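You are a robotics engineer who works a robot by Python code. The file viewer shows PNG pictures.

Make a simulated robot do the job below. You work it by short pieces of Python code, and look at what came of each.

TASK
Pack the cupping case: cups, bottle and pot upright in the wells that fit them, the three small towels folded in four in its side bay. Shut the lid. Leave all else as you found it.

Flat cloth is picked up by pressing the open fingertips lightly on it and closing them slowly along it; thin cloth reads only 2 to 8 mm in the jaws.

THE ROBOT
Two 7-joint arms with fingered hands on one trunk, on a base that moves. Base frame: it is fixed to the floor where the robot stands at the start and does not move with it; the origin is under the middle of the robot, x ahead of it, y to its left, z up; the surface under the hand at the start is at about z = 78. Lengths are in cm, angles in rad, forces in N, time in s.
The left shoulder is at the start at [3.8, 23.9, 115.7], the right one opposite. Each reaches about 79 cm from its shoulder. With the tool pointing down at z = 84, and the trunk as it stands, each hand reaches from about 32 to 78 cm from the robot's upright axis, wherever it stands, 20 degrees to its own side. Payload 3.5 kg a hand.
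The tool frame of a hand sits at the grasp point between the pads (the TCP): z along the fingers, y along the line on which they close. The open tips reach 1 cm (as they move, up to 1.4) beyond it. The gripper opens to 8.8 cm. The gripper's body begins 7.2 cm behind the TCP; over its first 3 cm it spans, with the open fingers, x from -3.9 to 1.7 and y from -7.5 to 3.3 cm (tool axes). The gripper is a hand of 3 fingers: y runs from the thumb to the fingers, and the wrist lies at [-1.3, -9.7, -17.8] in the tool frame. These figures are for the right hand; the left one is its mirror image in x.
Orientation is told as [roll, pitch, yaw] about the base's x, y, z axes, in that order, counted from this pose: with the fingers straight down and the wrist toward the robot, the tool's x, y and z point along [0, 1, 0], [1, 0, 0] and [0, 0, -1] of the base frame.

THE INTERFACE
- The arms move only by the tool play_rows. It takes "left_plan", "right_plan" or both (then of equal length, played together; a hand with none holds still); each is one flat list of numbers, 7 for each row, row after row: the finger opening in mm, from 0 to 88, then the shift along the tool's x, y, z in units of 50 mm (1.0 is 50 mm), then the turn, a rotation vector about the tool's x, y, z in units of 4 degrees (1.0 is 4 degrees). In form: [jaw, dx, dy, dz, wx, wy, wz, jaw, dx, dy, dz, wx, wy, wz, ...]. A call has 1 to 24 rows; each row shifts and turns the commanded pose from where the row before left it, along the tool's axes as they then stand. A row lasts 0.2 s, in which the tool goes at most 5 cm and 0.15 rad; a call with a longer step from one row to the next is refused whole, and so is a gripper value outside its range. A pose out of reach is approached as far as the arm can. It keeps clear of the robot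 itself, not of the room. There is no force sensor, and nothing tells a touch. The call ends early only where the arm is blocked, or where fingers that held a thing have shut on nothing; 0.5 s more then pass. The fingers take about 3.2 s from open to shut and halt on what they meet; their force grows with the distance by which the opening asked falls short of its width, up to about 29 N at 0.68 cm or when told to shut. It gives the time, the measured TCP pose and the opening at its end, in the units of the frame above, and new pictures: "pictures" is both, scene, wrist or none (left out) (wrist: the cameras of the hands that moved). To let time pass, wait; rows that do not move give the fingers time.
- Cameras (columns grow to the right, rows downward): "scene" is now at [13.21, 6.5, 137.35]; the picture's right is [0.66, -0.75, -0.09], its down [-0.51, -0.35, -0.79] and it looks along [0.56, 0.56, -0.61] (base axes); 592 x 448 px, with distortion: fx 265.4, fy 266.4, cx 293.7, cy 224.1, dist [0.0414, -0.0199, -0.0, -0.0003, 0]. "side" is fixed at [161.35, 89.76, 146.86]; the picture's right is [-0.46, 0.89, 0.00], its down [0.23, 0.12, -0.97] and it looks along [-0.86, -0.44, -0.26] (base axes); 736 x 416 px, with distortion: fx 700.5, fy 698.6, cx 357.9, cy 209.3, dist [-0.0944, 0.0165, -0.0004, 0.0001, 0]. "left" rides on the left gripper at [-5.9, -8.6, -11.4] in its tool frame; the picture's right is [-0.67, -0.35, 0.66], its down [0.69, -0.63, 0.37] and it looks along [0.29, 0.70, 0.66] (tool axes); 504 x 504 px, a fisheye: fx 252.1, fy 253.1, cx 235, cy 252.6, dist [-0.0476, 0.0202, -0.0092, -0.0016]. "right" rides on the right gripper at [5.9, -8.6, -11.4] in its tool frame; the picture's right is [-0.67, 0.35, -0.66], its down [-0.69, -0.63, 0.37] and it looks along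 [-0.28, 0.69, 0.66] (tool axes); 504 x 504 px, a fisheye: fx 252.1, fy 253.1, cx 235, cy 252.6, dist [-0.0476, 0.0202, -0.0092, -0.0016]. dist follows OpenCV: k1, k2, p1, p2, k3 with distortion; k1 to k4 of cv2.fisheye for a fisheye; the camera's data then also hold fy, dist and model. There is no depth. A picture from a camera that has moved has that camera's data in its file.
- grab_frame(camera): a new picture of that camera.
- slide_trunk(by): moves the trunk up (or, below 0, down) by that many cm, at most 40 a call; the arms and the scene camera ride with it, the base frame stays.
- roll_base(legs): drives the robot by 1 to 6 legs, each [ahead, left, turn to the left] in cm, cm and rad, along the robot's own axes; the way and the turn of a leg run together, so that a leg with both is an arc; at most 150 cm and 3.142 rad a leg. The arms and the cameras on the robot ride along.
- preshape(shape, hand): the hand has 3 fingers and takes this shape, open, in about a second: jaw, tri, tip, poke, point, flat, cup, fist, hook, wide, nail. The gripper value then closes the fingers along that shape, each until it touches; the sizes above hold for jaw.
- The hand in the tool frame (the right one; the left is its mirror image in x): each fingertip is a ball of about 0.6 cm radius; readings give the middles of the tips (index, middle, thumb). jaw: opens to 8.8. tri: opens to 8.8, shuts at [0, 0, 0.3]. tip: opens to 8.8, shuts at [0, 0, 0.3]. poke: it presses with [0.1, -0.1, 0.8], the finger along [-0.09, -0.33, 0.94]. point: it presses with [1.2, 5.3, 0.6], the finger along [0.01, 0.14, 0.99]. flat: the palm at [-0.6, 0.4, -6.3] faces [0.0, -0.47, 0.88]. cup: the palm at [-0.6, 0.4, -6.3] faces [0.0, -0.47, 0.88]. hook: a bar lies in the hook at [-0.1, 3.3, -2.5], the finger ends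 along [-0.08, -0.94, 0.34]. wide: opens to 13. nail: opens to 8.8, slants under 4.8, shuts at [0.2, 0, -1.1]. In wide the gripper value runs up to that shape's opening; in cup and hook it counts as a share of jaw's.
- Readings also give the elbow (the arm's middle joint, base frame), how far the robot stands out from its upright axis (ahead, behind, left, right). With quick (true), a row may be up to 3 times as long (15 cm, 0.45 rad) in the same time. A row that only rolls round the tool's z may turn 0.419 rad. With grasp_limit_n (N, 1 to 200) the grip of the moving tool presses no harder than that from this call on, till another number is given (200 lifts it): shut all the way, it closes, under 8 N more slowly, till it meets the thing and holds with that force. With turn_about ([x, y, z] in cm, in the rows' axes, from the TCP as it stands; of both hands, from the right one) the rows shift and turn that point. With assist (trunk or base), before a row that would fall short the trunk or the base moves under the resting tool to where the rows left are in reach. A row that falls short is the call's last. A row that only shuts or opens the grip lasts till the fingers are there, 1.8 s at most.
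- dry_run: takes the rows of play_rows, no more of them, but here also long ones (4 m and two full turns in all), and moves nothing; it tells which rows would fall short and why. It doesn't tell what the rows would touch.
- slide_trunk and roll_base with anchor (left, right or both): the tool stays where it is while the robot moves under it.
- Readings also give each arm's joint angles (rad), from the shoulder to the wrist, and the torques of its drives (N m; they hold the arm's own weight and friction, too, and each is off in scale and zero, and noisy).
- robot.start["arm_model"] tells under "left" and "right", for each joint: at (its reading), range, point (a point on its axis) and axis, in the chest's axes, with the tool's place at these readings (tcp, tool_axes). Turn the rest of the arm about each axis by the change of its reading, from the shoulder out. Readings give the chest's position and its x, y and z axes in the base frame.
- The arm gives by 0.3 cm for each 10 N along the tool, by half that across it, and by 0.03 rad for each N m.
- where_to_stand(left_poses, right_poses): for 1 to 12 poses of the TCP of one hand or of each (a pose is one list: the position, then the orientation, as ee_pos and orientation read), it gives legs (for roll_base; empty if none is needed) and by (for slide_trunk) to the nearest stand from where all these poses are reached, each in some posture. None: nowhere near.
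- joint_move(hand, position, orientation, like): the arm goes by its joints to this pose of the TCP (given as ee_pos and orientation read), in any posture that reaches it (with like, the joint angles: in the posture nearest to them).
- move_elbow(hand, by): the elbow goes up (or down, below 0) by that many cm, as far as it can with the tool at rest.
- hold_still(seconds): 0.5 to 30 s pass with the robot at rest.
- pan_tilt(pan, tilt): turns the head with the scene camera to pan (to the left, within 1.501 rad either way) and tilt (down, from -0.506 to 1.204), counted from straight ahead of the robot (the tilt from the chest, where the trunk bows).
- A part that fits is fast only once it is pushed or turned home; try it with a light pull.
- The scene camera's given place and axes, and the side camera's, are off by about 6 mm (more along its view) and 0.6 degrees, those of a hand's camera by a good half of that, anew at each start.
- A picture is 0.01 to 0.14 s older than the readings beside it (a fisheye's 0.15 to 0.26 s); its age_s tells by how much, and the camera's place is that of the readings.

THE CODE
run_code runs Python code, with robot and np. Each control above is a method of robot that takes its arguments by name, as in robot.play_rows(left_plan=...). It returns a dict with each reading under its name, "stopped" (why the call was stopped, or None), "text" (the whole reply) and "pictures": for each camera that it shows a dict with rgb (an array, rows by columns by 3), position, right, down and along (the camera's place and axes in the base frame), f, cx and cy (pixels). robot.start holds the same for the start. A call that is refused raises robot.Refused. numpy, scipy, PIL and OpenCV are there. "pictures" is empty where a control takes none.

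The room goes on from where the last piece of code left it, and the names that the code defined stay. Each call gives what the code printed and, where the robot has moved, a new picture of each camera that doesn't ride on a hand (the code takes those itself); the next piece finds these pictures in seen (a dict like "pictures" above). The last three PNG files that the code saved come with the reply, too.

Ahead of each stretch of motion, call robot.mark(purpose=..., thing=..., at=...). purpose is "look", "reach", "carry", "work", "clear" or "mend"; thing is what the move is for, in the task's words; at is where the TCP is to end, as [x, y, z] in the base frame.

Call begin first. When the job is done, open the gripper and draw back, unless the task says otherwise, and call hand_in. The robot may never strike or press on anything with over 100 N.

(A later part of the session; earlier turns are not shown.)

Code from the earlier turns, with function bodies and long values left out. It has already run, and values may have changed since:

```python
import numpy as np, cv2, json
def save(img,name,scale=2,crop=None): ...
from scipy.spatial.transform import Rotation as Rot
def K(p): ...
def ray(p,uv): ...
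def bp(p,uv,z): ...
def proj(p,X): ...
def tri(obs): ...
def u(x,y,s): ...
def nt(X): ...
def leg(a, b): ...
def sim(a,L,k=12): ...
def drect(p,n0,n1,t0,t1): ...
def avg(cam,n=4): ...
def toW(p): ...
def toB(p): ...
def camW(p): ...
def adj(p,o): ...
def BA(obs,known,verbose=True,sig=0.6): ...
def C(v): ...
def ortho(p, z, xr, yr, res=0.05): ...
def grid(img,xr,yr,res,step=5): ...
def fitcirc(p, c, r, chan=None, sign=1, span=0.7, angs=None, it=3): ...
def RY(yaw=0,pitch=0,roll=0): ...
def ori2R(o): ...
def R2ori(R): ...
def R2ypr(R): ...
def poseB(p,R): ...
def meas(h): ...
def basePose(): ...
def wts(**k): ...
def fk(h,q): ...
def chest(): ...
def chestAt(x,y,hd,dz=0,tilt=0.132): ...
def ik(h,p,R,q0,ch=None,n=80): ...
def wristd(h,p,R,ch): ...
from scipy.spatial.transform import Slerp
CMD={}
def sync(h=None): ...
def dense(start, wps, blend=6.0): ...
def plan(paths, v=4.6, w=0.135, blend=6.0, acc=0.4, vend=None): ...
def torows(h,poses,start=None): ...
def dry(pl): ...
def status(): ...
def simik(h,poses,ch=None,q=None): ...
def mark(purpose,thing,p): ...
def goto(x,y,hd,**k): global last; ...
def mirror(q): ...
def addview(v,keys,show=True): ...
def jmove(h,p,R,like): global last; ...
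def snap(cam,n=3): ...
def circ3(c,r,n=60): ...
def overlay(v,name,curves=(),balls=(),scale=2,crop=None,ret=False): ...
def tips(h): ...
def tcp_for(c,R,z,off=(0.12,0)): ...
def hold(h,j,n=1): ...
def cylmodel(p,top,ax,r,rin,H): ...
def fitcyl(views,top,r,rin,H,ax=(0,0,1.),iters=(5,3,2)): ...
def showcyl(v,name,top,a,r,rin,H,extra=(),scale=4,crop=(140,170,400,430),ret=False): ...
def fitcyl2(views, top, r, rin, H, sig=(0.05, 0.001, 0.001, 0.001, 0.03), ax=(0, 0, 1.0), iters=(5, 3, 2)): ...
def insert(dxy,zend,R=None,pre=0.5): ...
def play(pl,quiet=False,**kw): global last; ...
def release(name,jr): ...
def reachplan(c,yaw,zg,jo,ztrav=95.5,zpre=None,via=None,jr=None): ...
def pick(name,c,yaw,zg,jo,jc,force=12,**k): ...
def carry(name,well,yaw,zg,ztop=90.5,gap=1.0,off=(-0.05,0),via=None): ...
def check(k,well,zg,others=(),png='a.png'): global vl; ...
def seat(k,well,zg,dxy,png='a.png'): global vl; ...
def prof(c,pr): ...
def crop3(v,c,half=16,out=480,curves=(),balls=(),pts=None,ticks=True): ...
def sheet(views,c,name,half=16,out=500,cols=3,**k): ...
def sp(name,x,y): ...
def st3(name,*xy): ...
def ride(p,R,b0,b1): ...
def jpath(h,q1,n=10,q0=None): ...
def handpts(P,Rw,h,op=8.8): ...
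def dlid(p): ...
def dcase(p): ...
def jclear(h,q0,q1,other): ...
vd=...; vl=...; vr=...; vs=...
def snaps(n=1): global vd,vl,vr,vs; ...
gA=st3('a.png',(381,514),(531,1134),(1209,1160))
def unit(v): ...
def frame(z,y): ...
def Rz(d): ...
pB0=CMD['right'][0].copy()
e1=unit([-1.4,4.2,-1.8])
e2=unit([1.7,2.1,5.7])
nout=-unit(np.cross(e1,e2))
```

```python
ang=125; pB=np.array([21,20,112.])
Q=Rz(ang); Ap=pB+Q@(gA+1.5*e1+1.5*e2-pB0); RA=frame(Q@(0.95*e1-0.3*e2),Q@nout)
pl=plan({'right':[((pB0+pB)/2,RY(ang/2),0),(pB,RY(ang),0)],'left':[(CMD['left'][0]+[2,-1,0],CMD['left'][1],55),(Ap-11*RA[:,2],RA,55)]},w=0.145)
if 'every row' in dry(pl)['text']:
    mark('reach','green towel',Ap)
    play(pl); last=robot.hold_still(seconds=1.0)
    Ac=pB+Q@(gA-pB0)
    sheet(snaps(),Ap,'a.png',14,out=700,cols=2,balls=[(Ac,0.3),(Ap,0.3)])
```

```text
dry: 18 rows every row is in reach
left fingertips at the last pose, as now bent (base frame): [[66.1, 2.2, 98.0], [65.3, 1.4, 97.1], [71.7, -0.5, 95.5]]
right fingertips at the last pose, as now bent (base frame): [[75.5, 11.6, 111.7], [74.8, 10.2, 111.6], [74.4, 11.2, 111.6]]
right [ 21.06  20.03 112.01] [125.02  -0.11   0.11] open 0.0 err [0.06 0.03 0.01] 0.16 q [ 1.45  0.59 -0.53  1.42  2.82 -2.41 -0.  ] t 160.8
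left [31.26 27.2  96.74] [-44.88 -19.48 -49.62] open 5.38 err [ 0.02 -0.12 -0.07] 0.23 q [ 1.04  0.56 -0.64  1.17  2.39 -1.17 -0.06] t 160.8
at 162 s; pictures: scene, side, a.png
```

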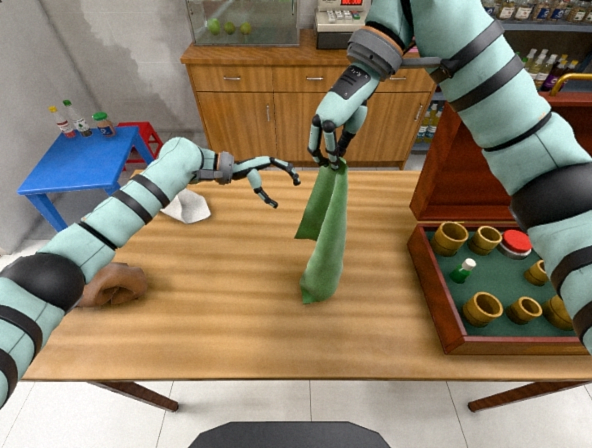

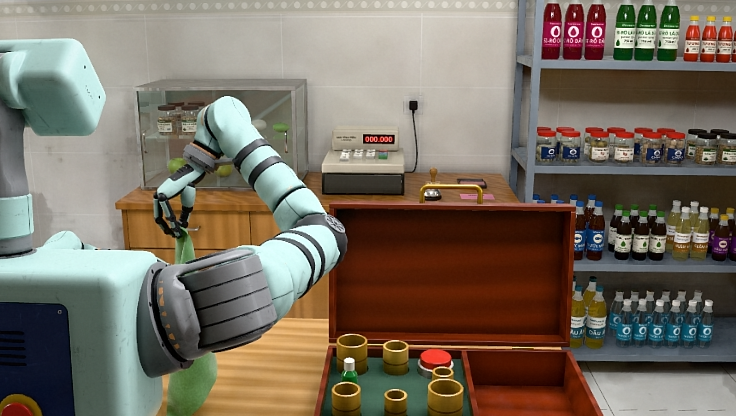

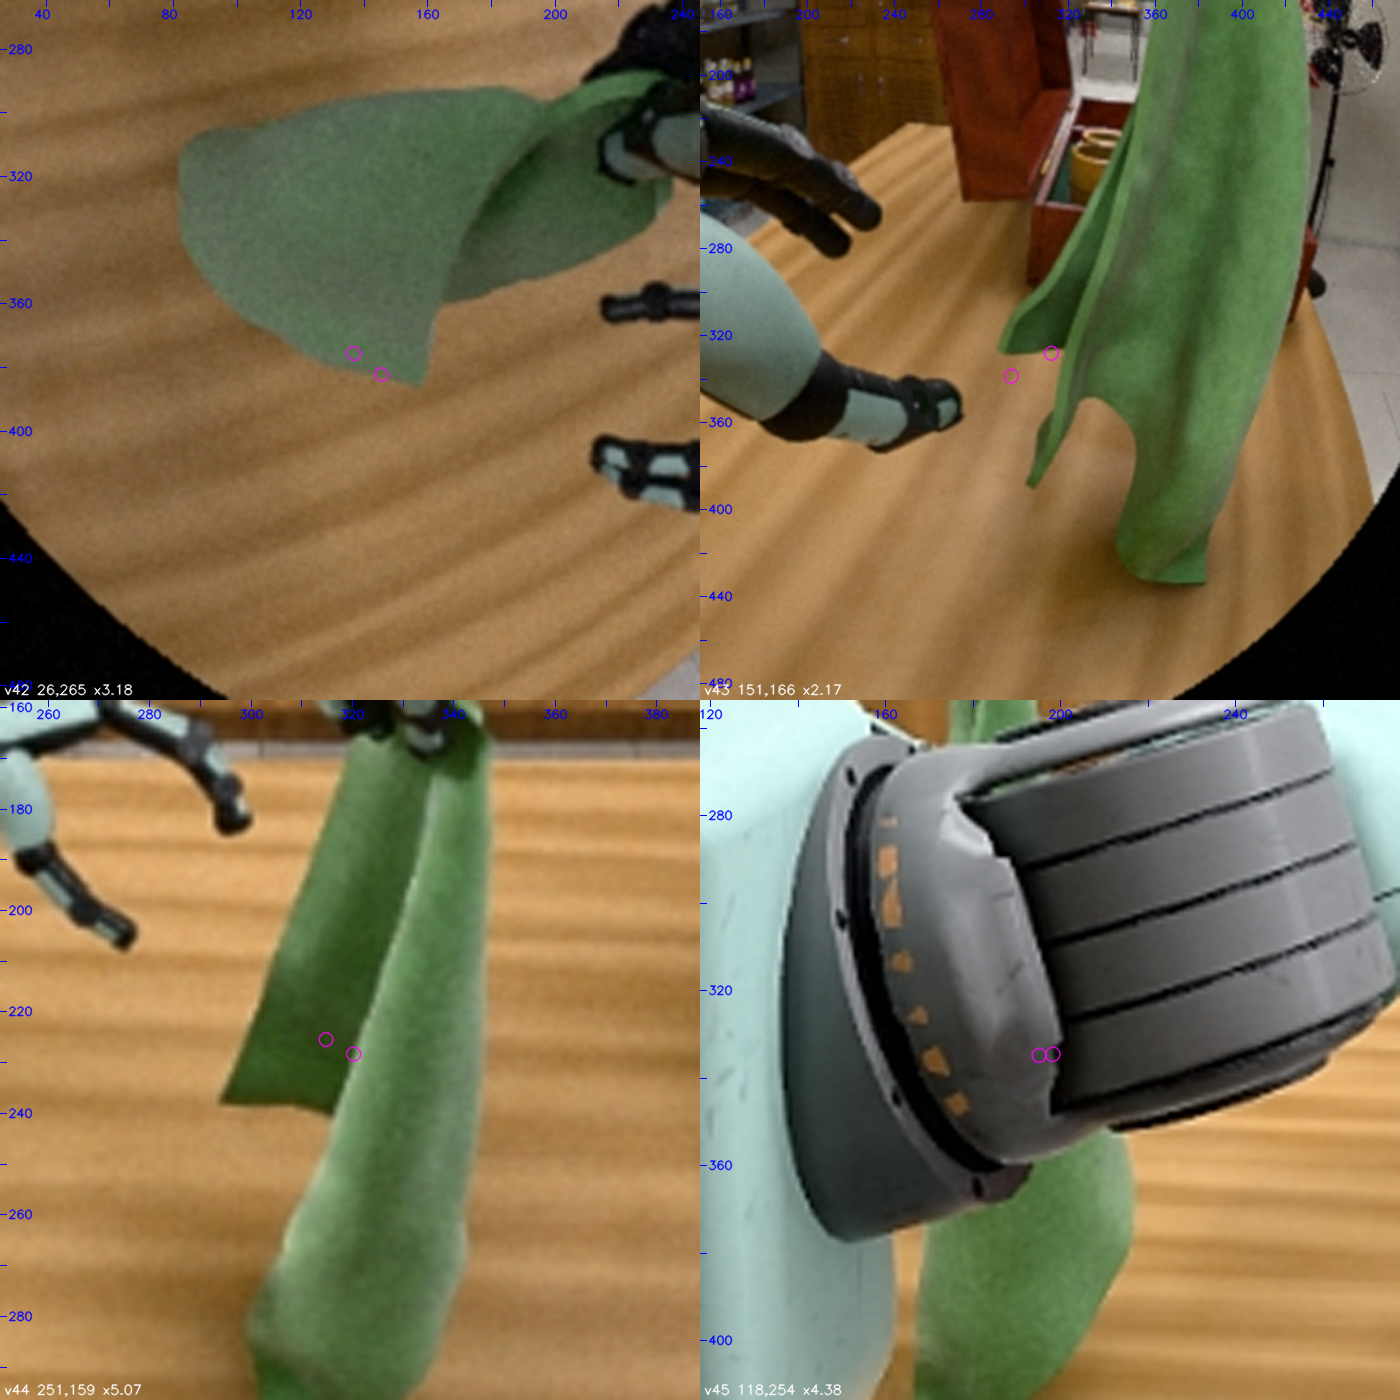

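```python
print('A',end=' '); gA=st3('a.png',(424,386),(1003,350))
print('C',end=' '); gC=st3('a.png',(1031,487),(221,1103))
print('A?scene',end=' '); st3('a.png',(424,386),(221,1103))
print('A bottom edge',end=' '); st3('a.png',(320,362),(1060,351))
print('A side edge',end=' '); st3('a.png',(440,305),(1020,305))
print('C bottom',end=' '); st3('a.png',(1080,405),(333,1112))
print('C side',end=' '); st3('a.png',(1075,290),(310,880))
sheet([vr,vl,vs],Ap,'b.png',12,out=600,cols=3,balls=[(gA,0.3),(gC,0.5)])
```

```text
A [29.01 21.67 91.42] [0.22, 0.22]
C [26.26 25.32 87.67] [0.11, 0.11]
A?scene [31.87 25.56 80.43] [0.25, 0.25]
A bottom edge [26.85 18.35 89.26] [0.16, 0.16]
A side edge [27.01 22.79 94.2 ] [1.19, 1.19]
C bottom [25.26 20.55 88.2 ] [0.05, 0.05]
C side [27.57 22.78 97.21] [2.02, 2.02]
at 162 s; pictures: b.png
```

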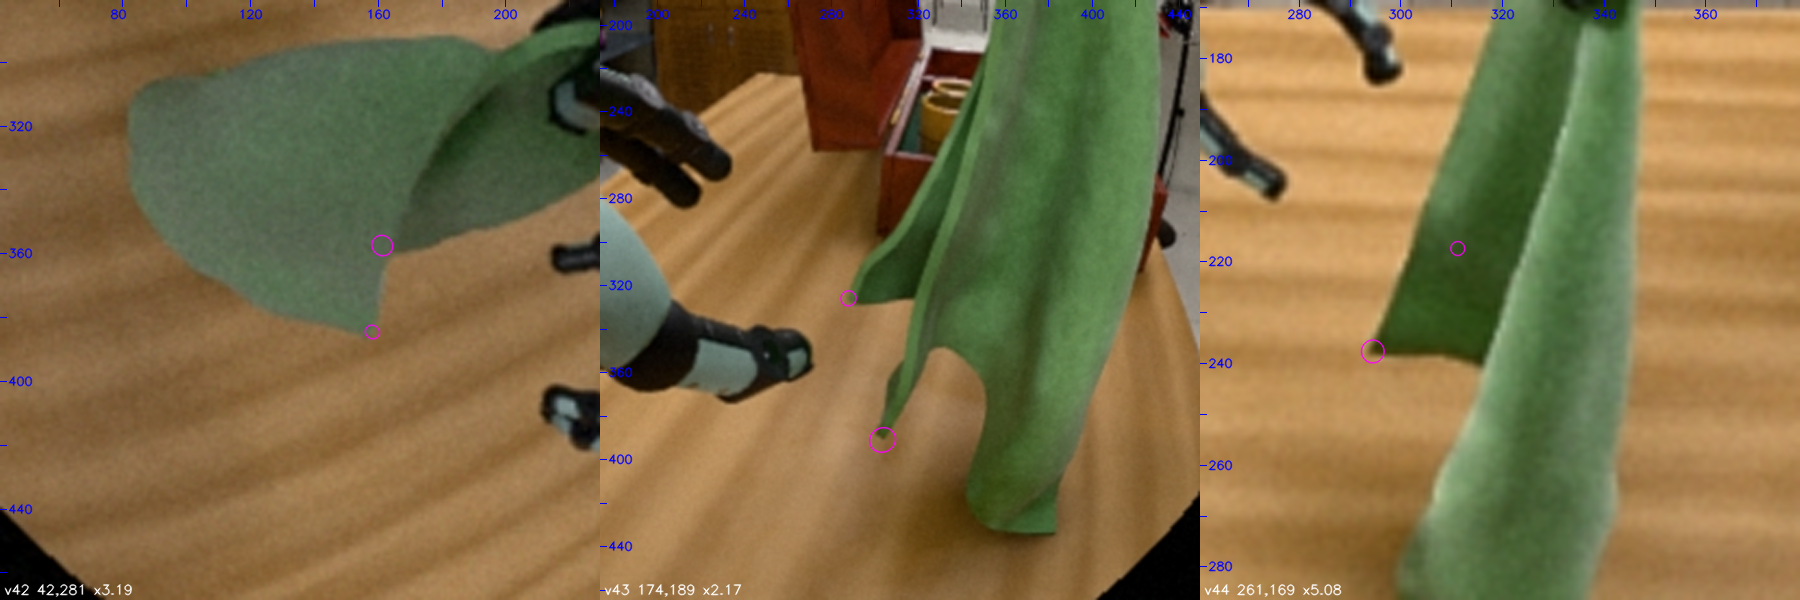

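```python
def tcurve(name,pts,poly):
    poly=np.array(poly,float); s=np.linspace(0,len(poly)-1,40*len(poly)); Pq=np.c_[np.interp(s,range(len(poly)),poly[:,0]),np.interp(s,range(len(poly)),poly[:,1])]
    out=[]
    for q in pts:
        o1=sp(name,*q); p2=sp(name,*Pq[0])[0]; d1=ray(*o1)[0]; D2=ray(p2,[sp(name,*z)[1] for z in Pq]); n=np.cross(d1,p2['position']-o1[0]['position']); n/=np.linalg.norm(n)
        i=np.abs(D2@n).argmin(); X,e=tri([o1,sp(name,*Pq[i])]); out.append(X); print(q,X,e,Pq[i].round())
    return np.array(out)
SE=tcurve('a.png',[(1012,318),(1035,288),(1070,232),(1100,178)],[(424,386),(433,330),(443,295),(462,240),(490,185),(540,125)])
BE=tcurve('a.png',[(1030,353),(1060,351)],[(424,386),(370,374),(320,362),(280,338),(235,312),(195,265)])
CE=tcurve('a.png',[(245,1045),(270,985),(300,900),(325,820)],[(1031,487),(1040,435),(1062,400),(1068,345),(1095,260),(1120,180),(1140,100)])
```

```text
(1012, 318) [28.65 21.36 92.75] [0.0, 0.0] [425. 379.]
(1035, 288) [27.92 21.13 94.12] [0.01, 0.01] [427. 367.]
(1070, 232) [26.92 20.59 96.34] [0.01, 0.01] [429. 352.]
(1100, 178) [26.08 20.08 98.33] [0.01, 0.01] [432. 338.]
(1030, 353) [27.92 19.73 89.91] [0.0, 0.0] [360. 372.]
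(1060, 351) [26.71 18.11 89.04] [0.01, 0.01] [311. 357.]
(245, 1045) [26.04 24.4  91.81] [0.0, 0.0] [1062.  401.]
(270, 985) [26.05 23.49 95.5 ] [0.01, 0.01] [1083.  298.]
(300, 900) [ 25.18  22.6  101.03] [0.01, 0.01] [1134.  124.]
(325, 820) [ 25.83  22.02 102.62] [1.23, 1.23] [1140.  100.]
at 162 s; pictures: none, as the robot has not moved
```

```python
e1=unit(BE[0]-gA+0.3*(BE[1]-gA)); e2=unit(SE[1]-gA); nout=-unit(np.cross(e1,e2)); print(e1,e2,nout)
RA=frame(unit([-0.38,-0.70,-0.6]),nout+[-0.05,-0.03,0.05]); Ap=gA+1.7*e1+1.5*e2-0.3*RA[:,2]+0.2*nout
pl=plan({'left':[(Ap-5*RA[:,2],RA,32),(Ap,RA,28)]},v=[3.5,2.5])
if 'every row' in dry(pl)['text']:
    mark('reach','green towel',Ap)
    pl['left']+=[(Ap,RA,0)]
    play(pl,grasp_limit_n=200); print(last['left_fingertips'])
    sheet(snaps()[:3],Ap,'a.png',9,out=600,cols=3)
```

```text
[-0.43 -0.73 -0.54] [-0.37 -0.18  0.91] [ 0.78 -0.6   0.19]
dry: 8 rows every row is in reach
left fingertips at the last pose, as now bent (base frame): [[66.0, 9.7, 93.1], [65.4, 8.9, 92.1], [72.0, 7.5, 91.1]]
left [27.98 20.13 92.12] [-40.29 -14.78 -51.39] open 0.0 err [-0.02 -0.13  0.03] 0.26 q [ 0.99  0.47 -0.77  1.28  2.14 -0.9   0.07] t 166.4
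[[-0.51, 0.4, 0.4], [0.98, 0.14, 0.15], [0.06, -0.82, 0.31]]
at 167 s; pictures: scene, side, a.png
```

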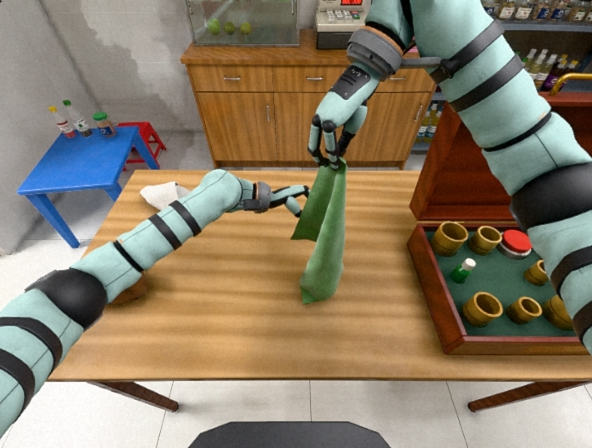

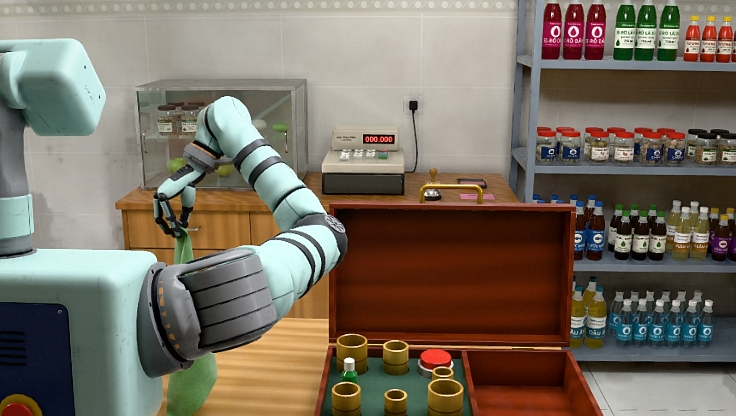

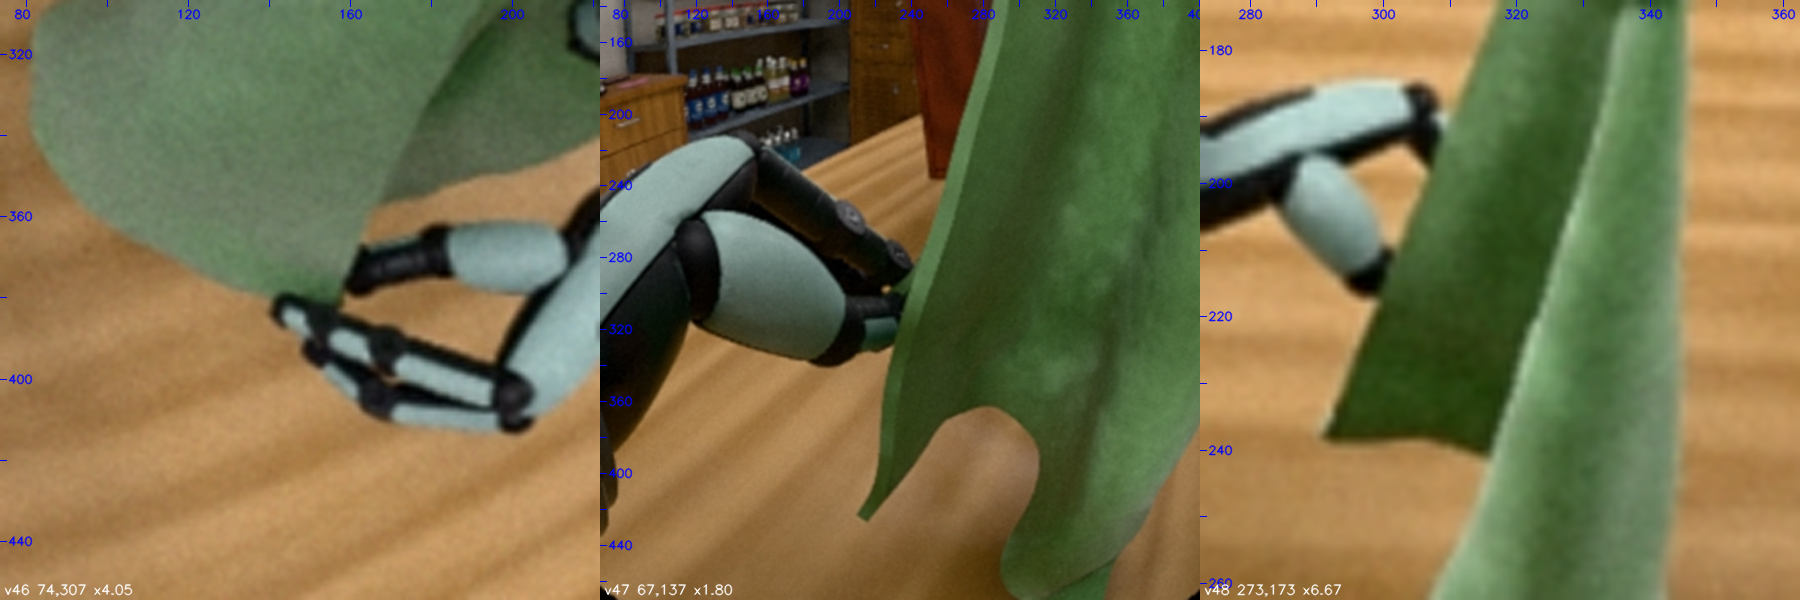

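```python
def slerp(Ra,Rb,s): return Slerp([0,1],Rot.from_matrix([Ra,Rb]))(s).as_matrix()
def spread(pr1,pl1,Rr1,Rl1,n=4,rshape=None):
    pr0,Rr0=CMD['right']; pl0,Rl0=CMD['left']; d0=pl0-pr0; d1=np.array(pl1)-pr1; W_={'right':[],'left':[]}
    ax=np.cross(unit(d0),unit(d1)); an=np.arctan2(np.linalg.norm(ax),unit(d0)@unit(d1))
    for s in np.linspace(0,1,n+1)[1:]:
        m=(pr0+pl0)/2*(1-s)+(np.array(pr1)+pl1)/2*s; d=Rot.from_rotvec(unit(ax)*an*s).apply(unit(d0))*(np.linalg.norm(d0)*(1-s)+np.linalg.norm(d1)*s)
        W_['right'].append((m-d/2,slerp(Rr0,Rr1,s),0)); W_['left'].append((m+d/2,slerp(Rl0,Rl1,s),0))
    return W_
W_=spread(np.array([26,15.5,108]),np.array([26,36.5,108]),RY(0),RY(0))
pl=plan(W_,v=3.5,w=0.145)
if 'every row' in dry(pl)['text']:
    mark('work','green towel',[26,36.5,108])
    play(pl); last=robot.hold_still(seconds=0.5)
    sheet(snaps(),(26,26,96),'a.png',18,out=700,cols=2)
```

```text
dry: 22 rows every row is in reach
left fingertips at the last pose, as now bent (base frame): [[76.6, -5.4, 107.6], [77.5, -6.7, 107.8], [78.0, -5.4, 107.7]]
right fingertips at the last pose, as now bent (base frame): [[69.0, 12.8, 107.8], [68.1, 14.0, 107.6], [69.2, 13.9, 107.7]]
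right [ 26.04  15.64 108.07] [-0.12  0.11  0.4 ] open 0.0 err [0.04 0.14 0.07] 0.43 q [ 1.49  0.9  -0.88  1.98  1.78 -2.12  1.99] t 172.2
left [ 25.99  36.25 107.94] [0.23 0.17 0.17] open 0.0 err [-0.01 -0.25 -0.06] 0.33 q [ 1.79  1.02 -1.28  1.98  1.75 -1.73  1.91] t 172.2
at 174 s; pictures: scene, side, a.png
```

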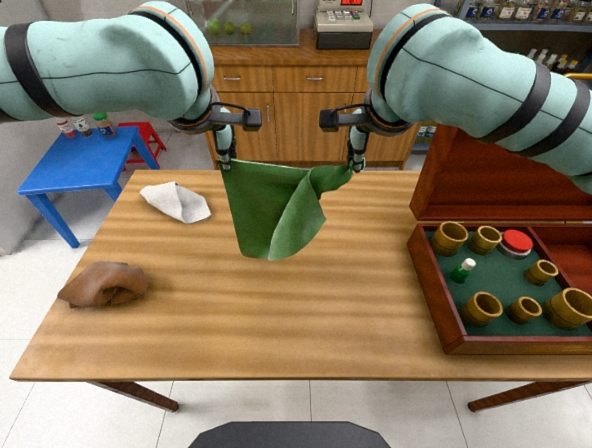

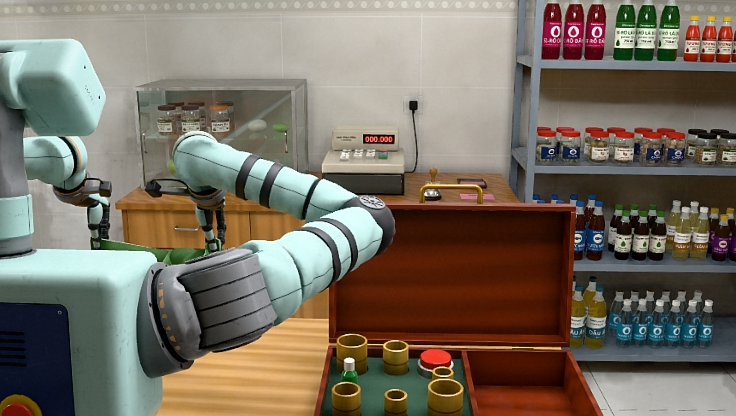

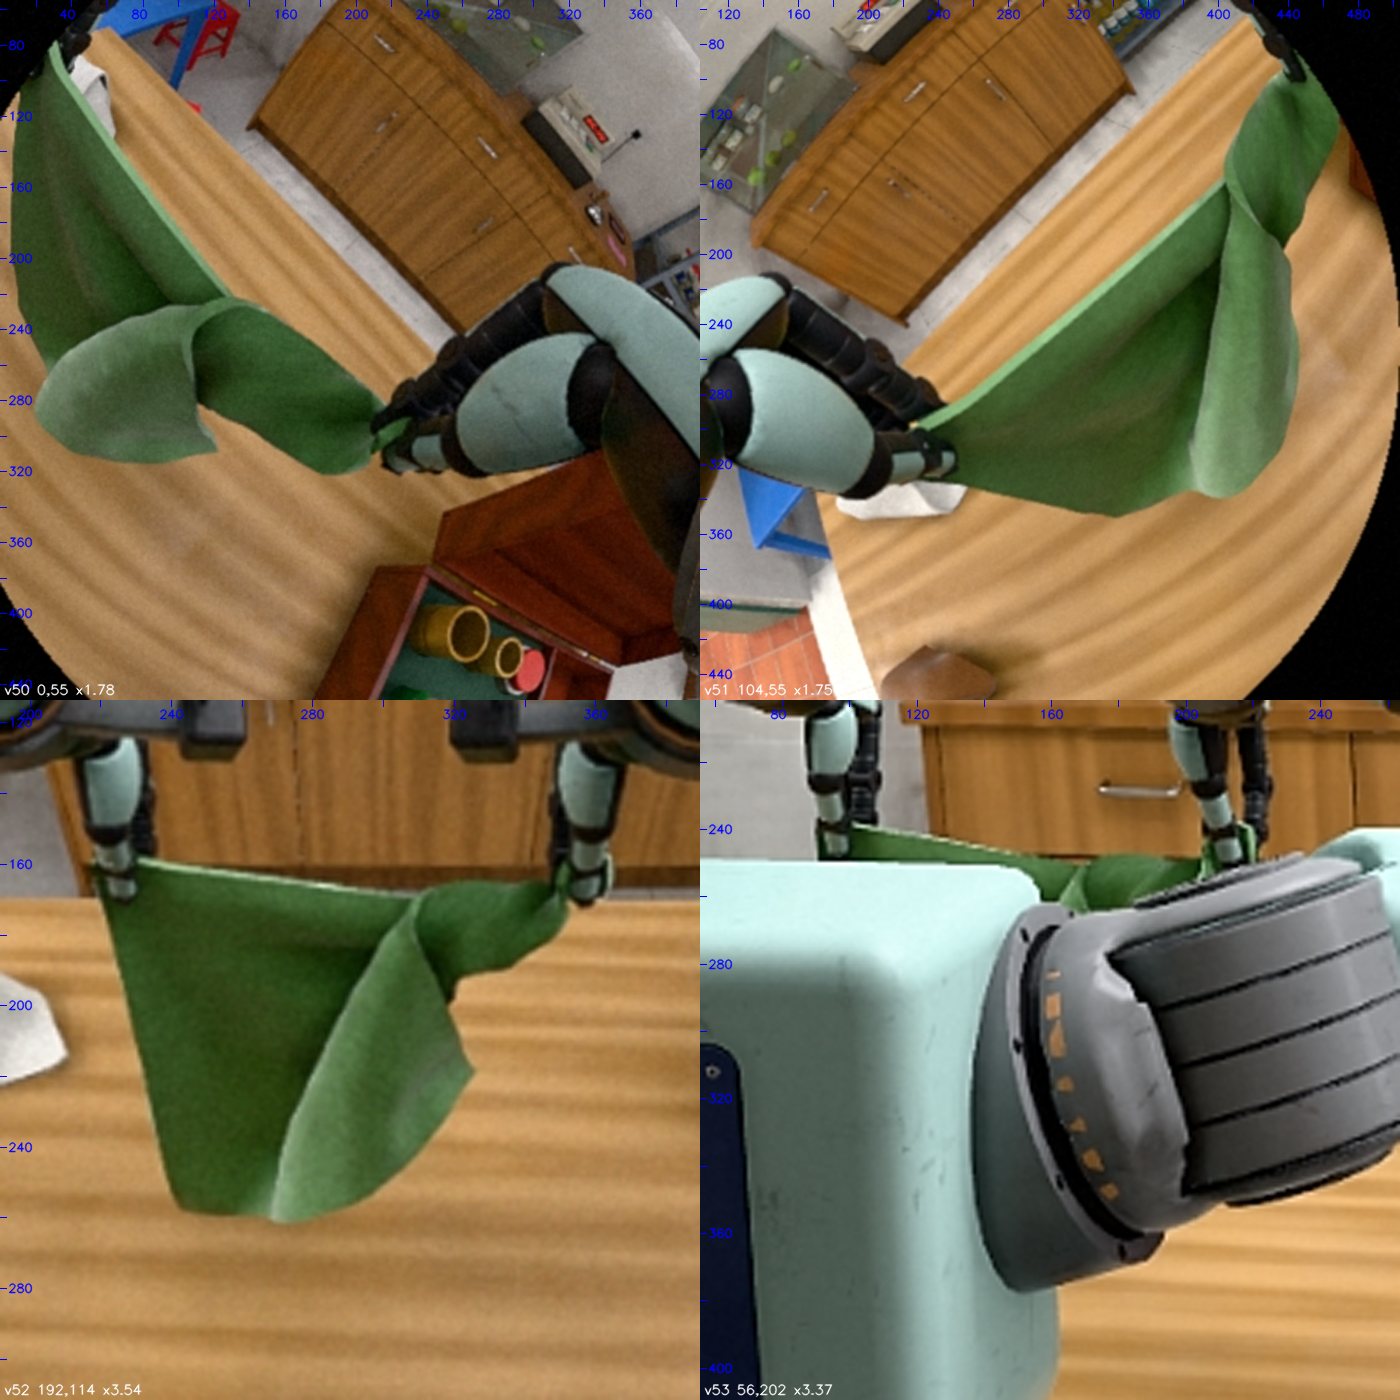

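```python
sheet(snaps(3),(26,19.5,105),'a.png',8,out=750,cols=2)
```

```text
at 176 s; pictures: a.png
```

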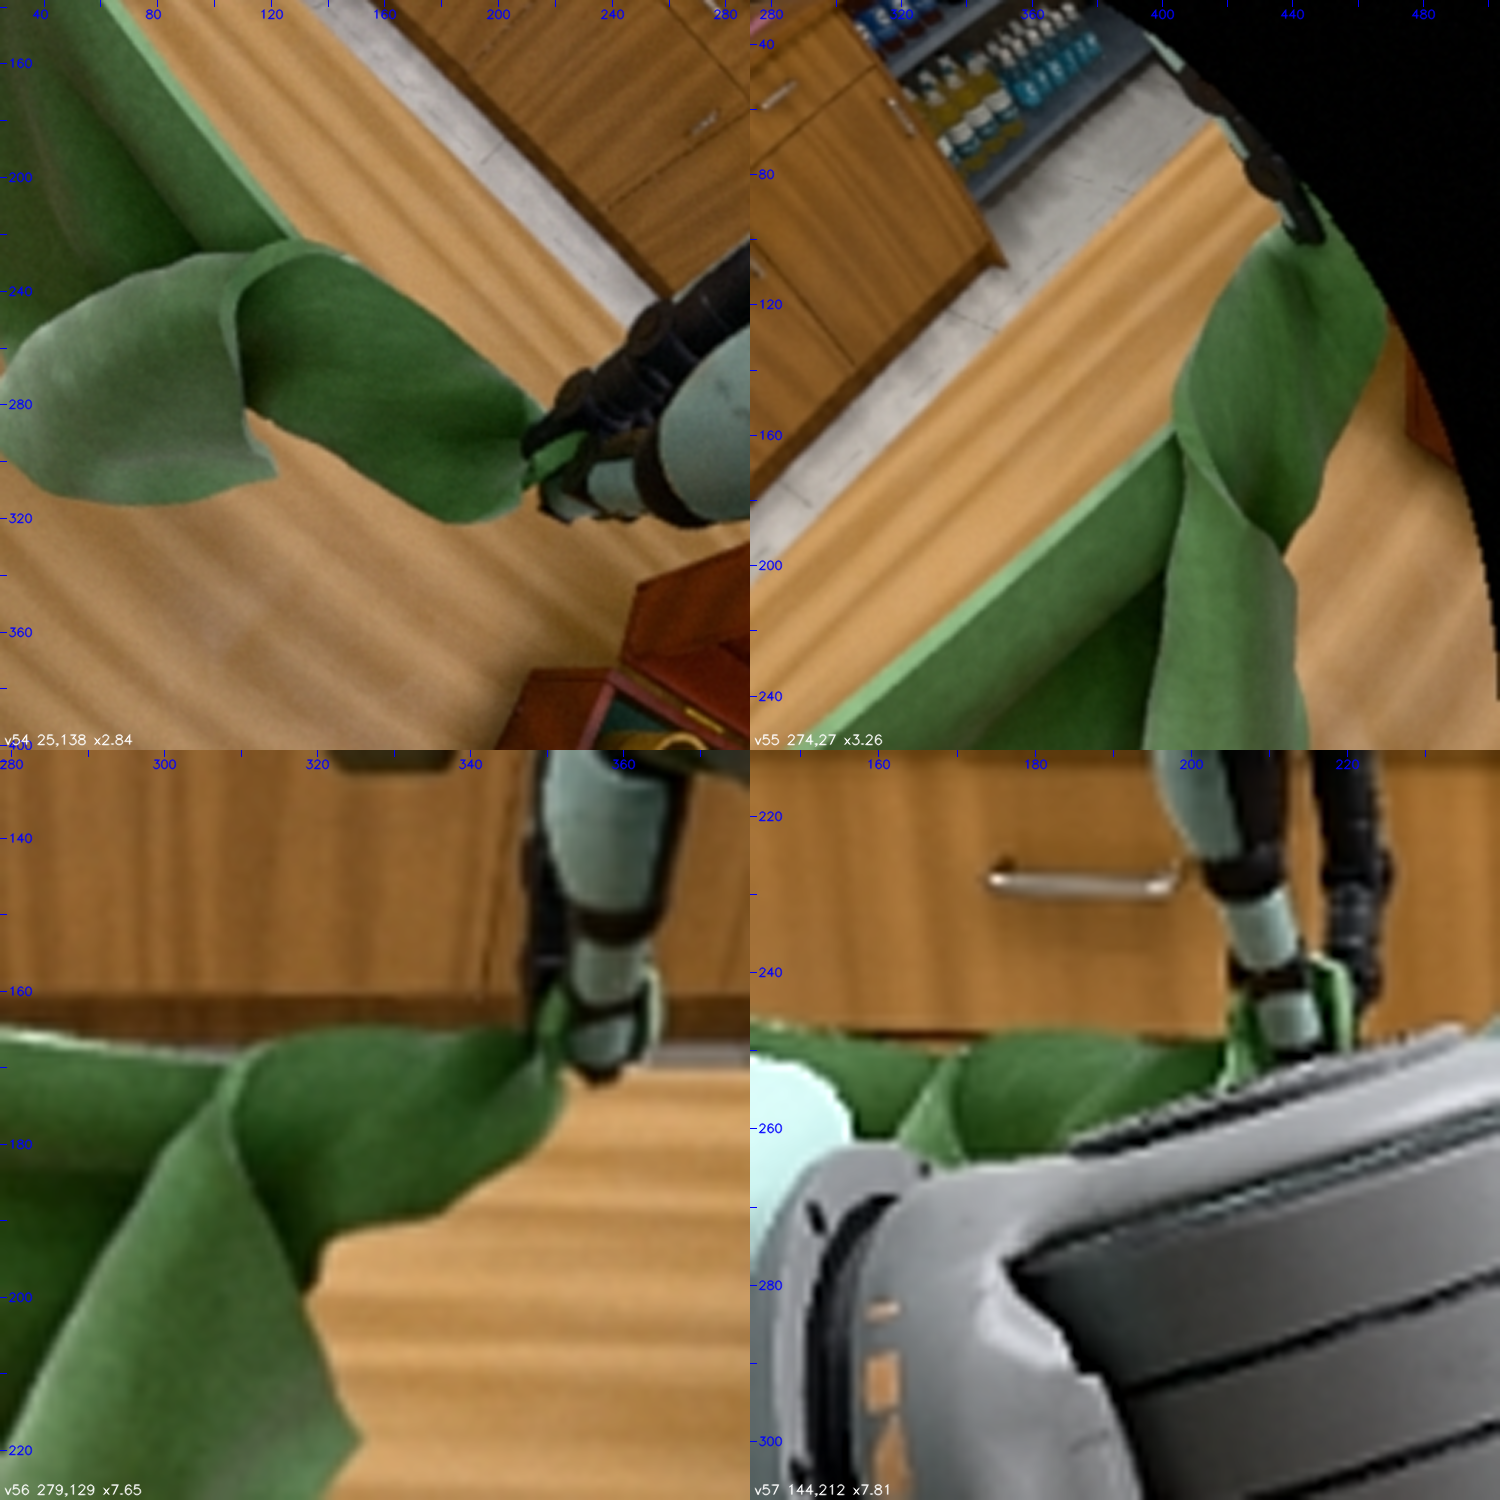

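```python
RR=RY(0,0,50); pL=np.array([26,33,113.]); pR=pL+20.5*unit([-1,-7,-19])
W_=spread(pR,pL,RR,RY(20),n=3)
pl=plan(W_,v=4,w=0.145)
if 'every row' in dry(pl)['text']:
    mark('mend','green towel',pR)
    pl['right']+=[(pR,RR,45)]; pl['left']+=[pl['left'][-1]]
    play(pl)
    play(plan({'right':[(pR-9*RR[:,2]+[0,-3,0],RR,55)]},v=3.5)); last=robot.hold_still(seconds=1.0)
    sheet(snaps(),(26,31,94),'a.png',17,out=700,cols=2)
```

```text
dry: 9 rows every row is in reach
left fingertips at the last pose, as now bent (base frame): [[75.1, -2.4, 112.6], [76.4, -3.4, 112.8], [76.3, -2.2, 112.7]]
right fingertips at the last pose, as now bent (base frame): [[74.2, 3.7, 94.0], [73.3, 4.2, 92.8], [74.4, 4.4, 93.2]]
right [24.99 25.97 93.78] [-0.12  0.11 49.68] open 4.49 err [ 0.    0.05 -0.01] 0.36 q [ 0.72  0.61 -0.65  2.    0.92 -1.13  1.73] t 179.3
left [ 25.98  32.79 113.22] [19.88  0.    0.  ] open 0.0 err [-0.02 -0.21  0.22] 0.12 q [ 2.08  0.85 -1.44  1.79  2.03 -1.96  2.34] t 179.3
right [25.01 15.99 99.55] [-0.12  0.11 49.68] open 5.3 err [ 0.02 -0.04 -0.02] 0.36 q [ 0.69  0.94 -0.47  2.11  1.27 -1.07  1.61] t 180.9
at 183 s; pictures: scene, side, a.png
```

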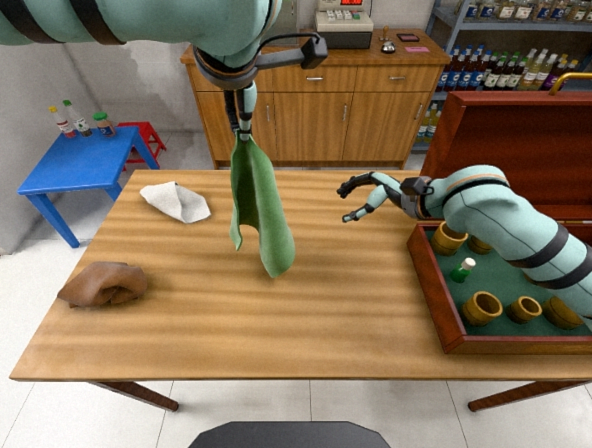

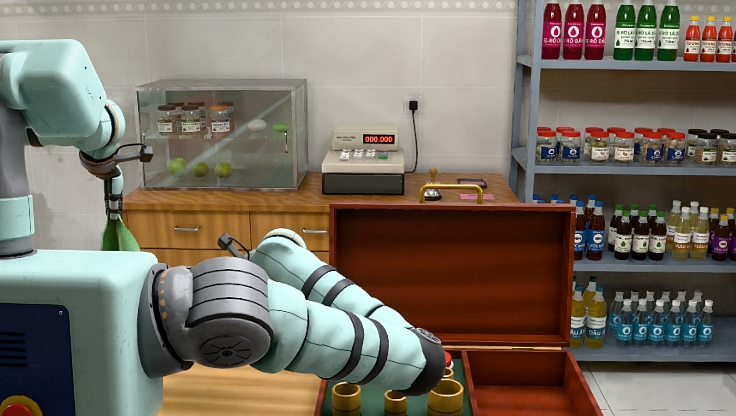

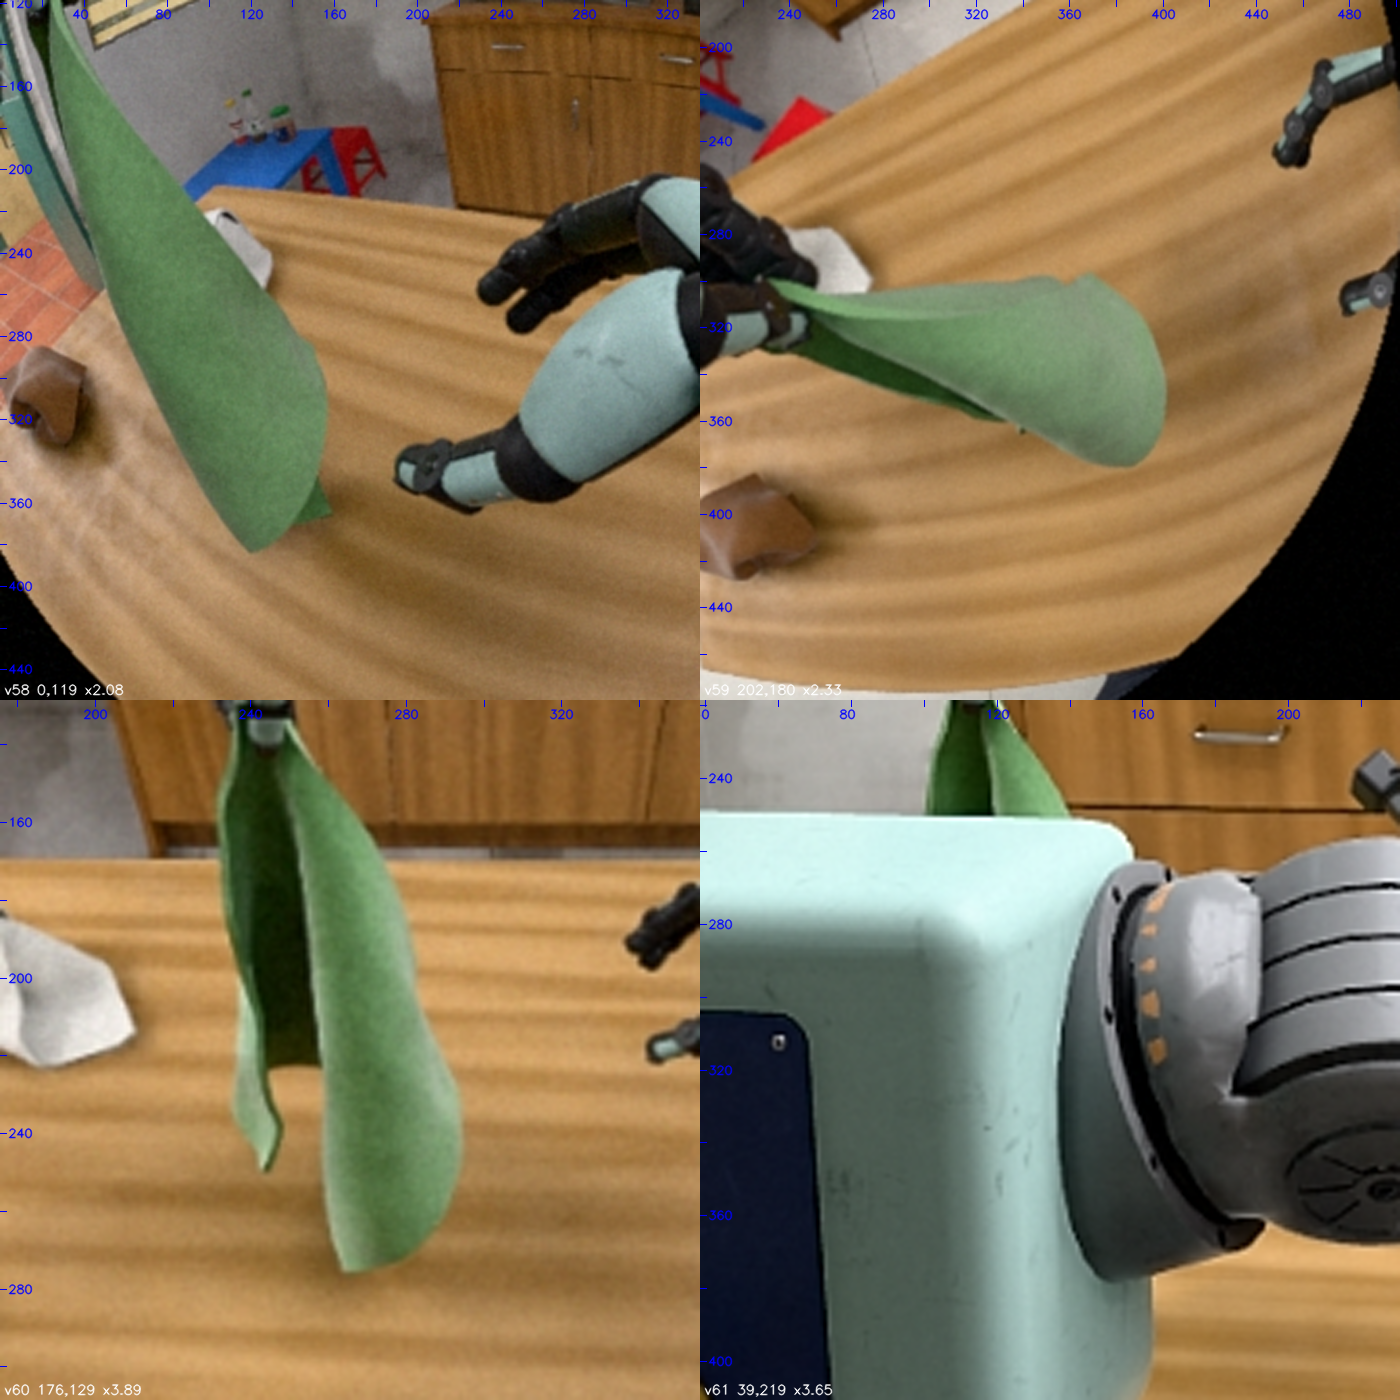

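```python
sheet(snaps(3)[:3],(22,32,92),'a.png',10,out=660,cols=3)
sheet([vr,vl,vs],(25,32,107),'b.png',7,out=660,cols=3)
```

```text
at 189 s; pictures: a.png, b.png
```

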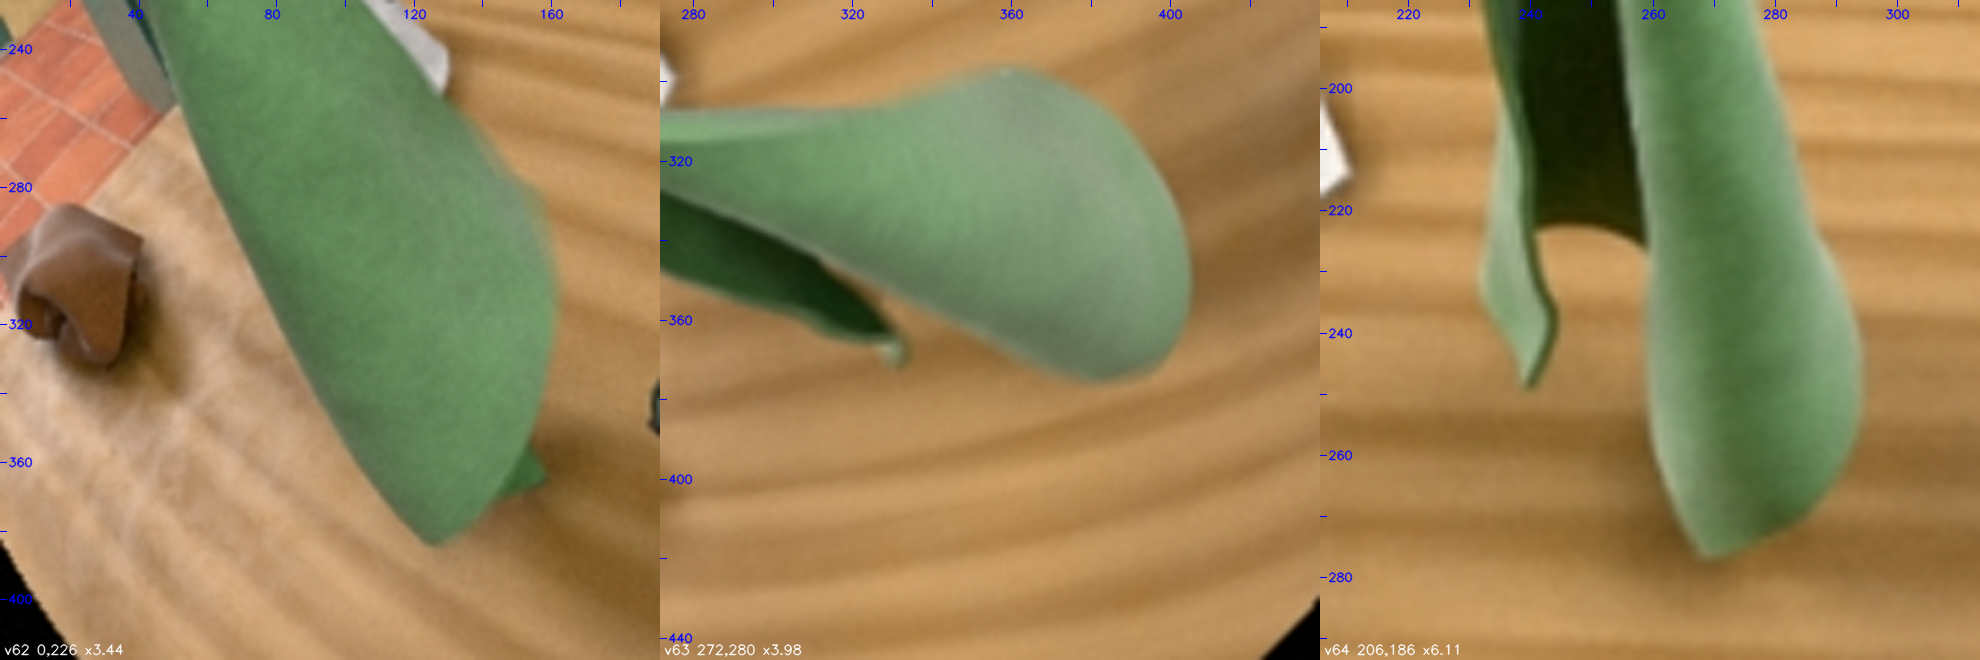

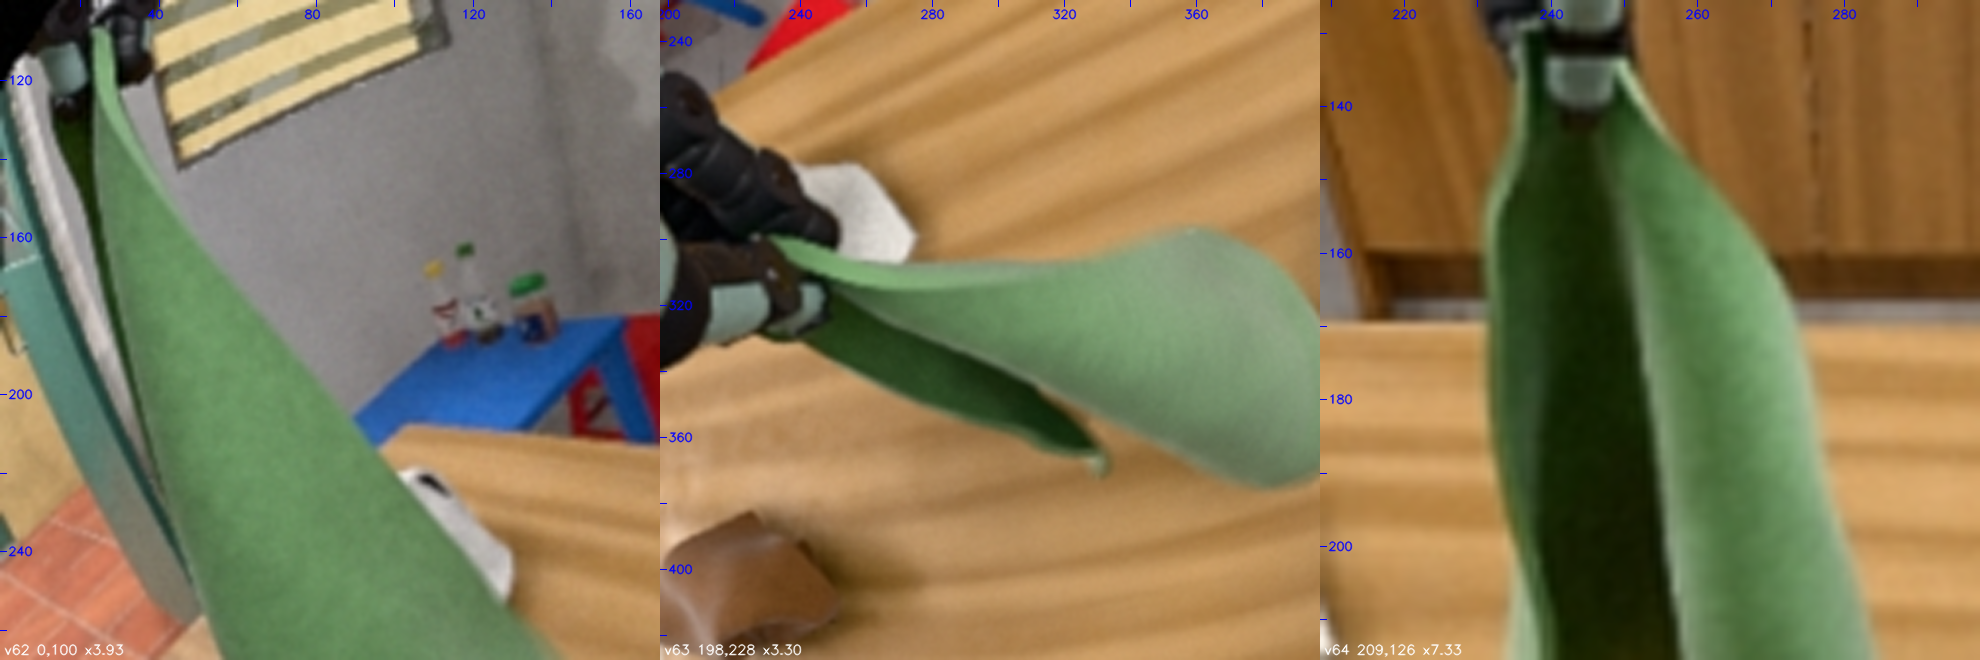

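```python
print('kink',end=' '); st3('a.png',(532,188),(1005,70),(1820,240))
print('D',end=' '); gD=st3('a.png',(897,365),(1529,388))
print('low',end=' '); st3('a.png',(435,546),(1712,557))
print('little',end=' '); print(bp(*sp('a.png',547,481),80),bp(*sp('a.png',547,481),82))
E=tcurve('b.png',[(860,268),(920,282),(980,281),(1040,272),(1100,258),(1190,232)],[(103,35),(112,110),(160,200),(225,285),(300,385),(400,495),(480,590),(555,660)])
E=tcurve('a.png',[(1060,82),(1130,130),(1180,210),(1190,290),(1160,360),(1110,380)],[(532,188),(548,230),(557,300),(545,400),(515,470),(470,525),(435,546)])
print(meas('left')[0])
```

```text
kink [30.05 28.42 90.26] [1.14, 1.45, 2.4]
D [22.14 36.67 88.78] [0.09, 0.09]
low [19.44 30.61 81.71] [0.21, 0.21]
little [24.36 28.54 80.  ] [23.86 27.43 82.  ]
Traceback (most recent call last):
  File "code67", line 6, in <module>
    E=tcurve('b.png',[(860,268),(920,282),(980,281),(1040,272),(1100,258),(1190,232)],[(103,35),(112,110),(160,200),(225,285),(300,385),(400,495),(480,590),(555,660)])
  File "code61", line 6, in tcurve
    o1=sp(name,*q); p2=sp(name,*Pq[0])[0]; d1=ray(*o1)[0]; D2=ray(p2,[sp(name,*z)[1] for z in Pq]); n=np.cross(d1,p2['position']-o1[0]['position']); n/=np.linalg.norm(n)
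                                                                      ~~^^^^^^^^^
  File "code44", line 23, in sp
    l,out,cols=SHEET[name]; v,x0,y0,s=l[int(y//out)*cols+int(x//out)]
                                      ~^^^^^^^^^^^^^^^^^^^^^^^^^^^^^^
IndexError: list index out of range
at 189 s; pictures: none, as the robot has not moved
```

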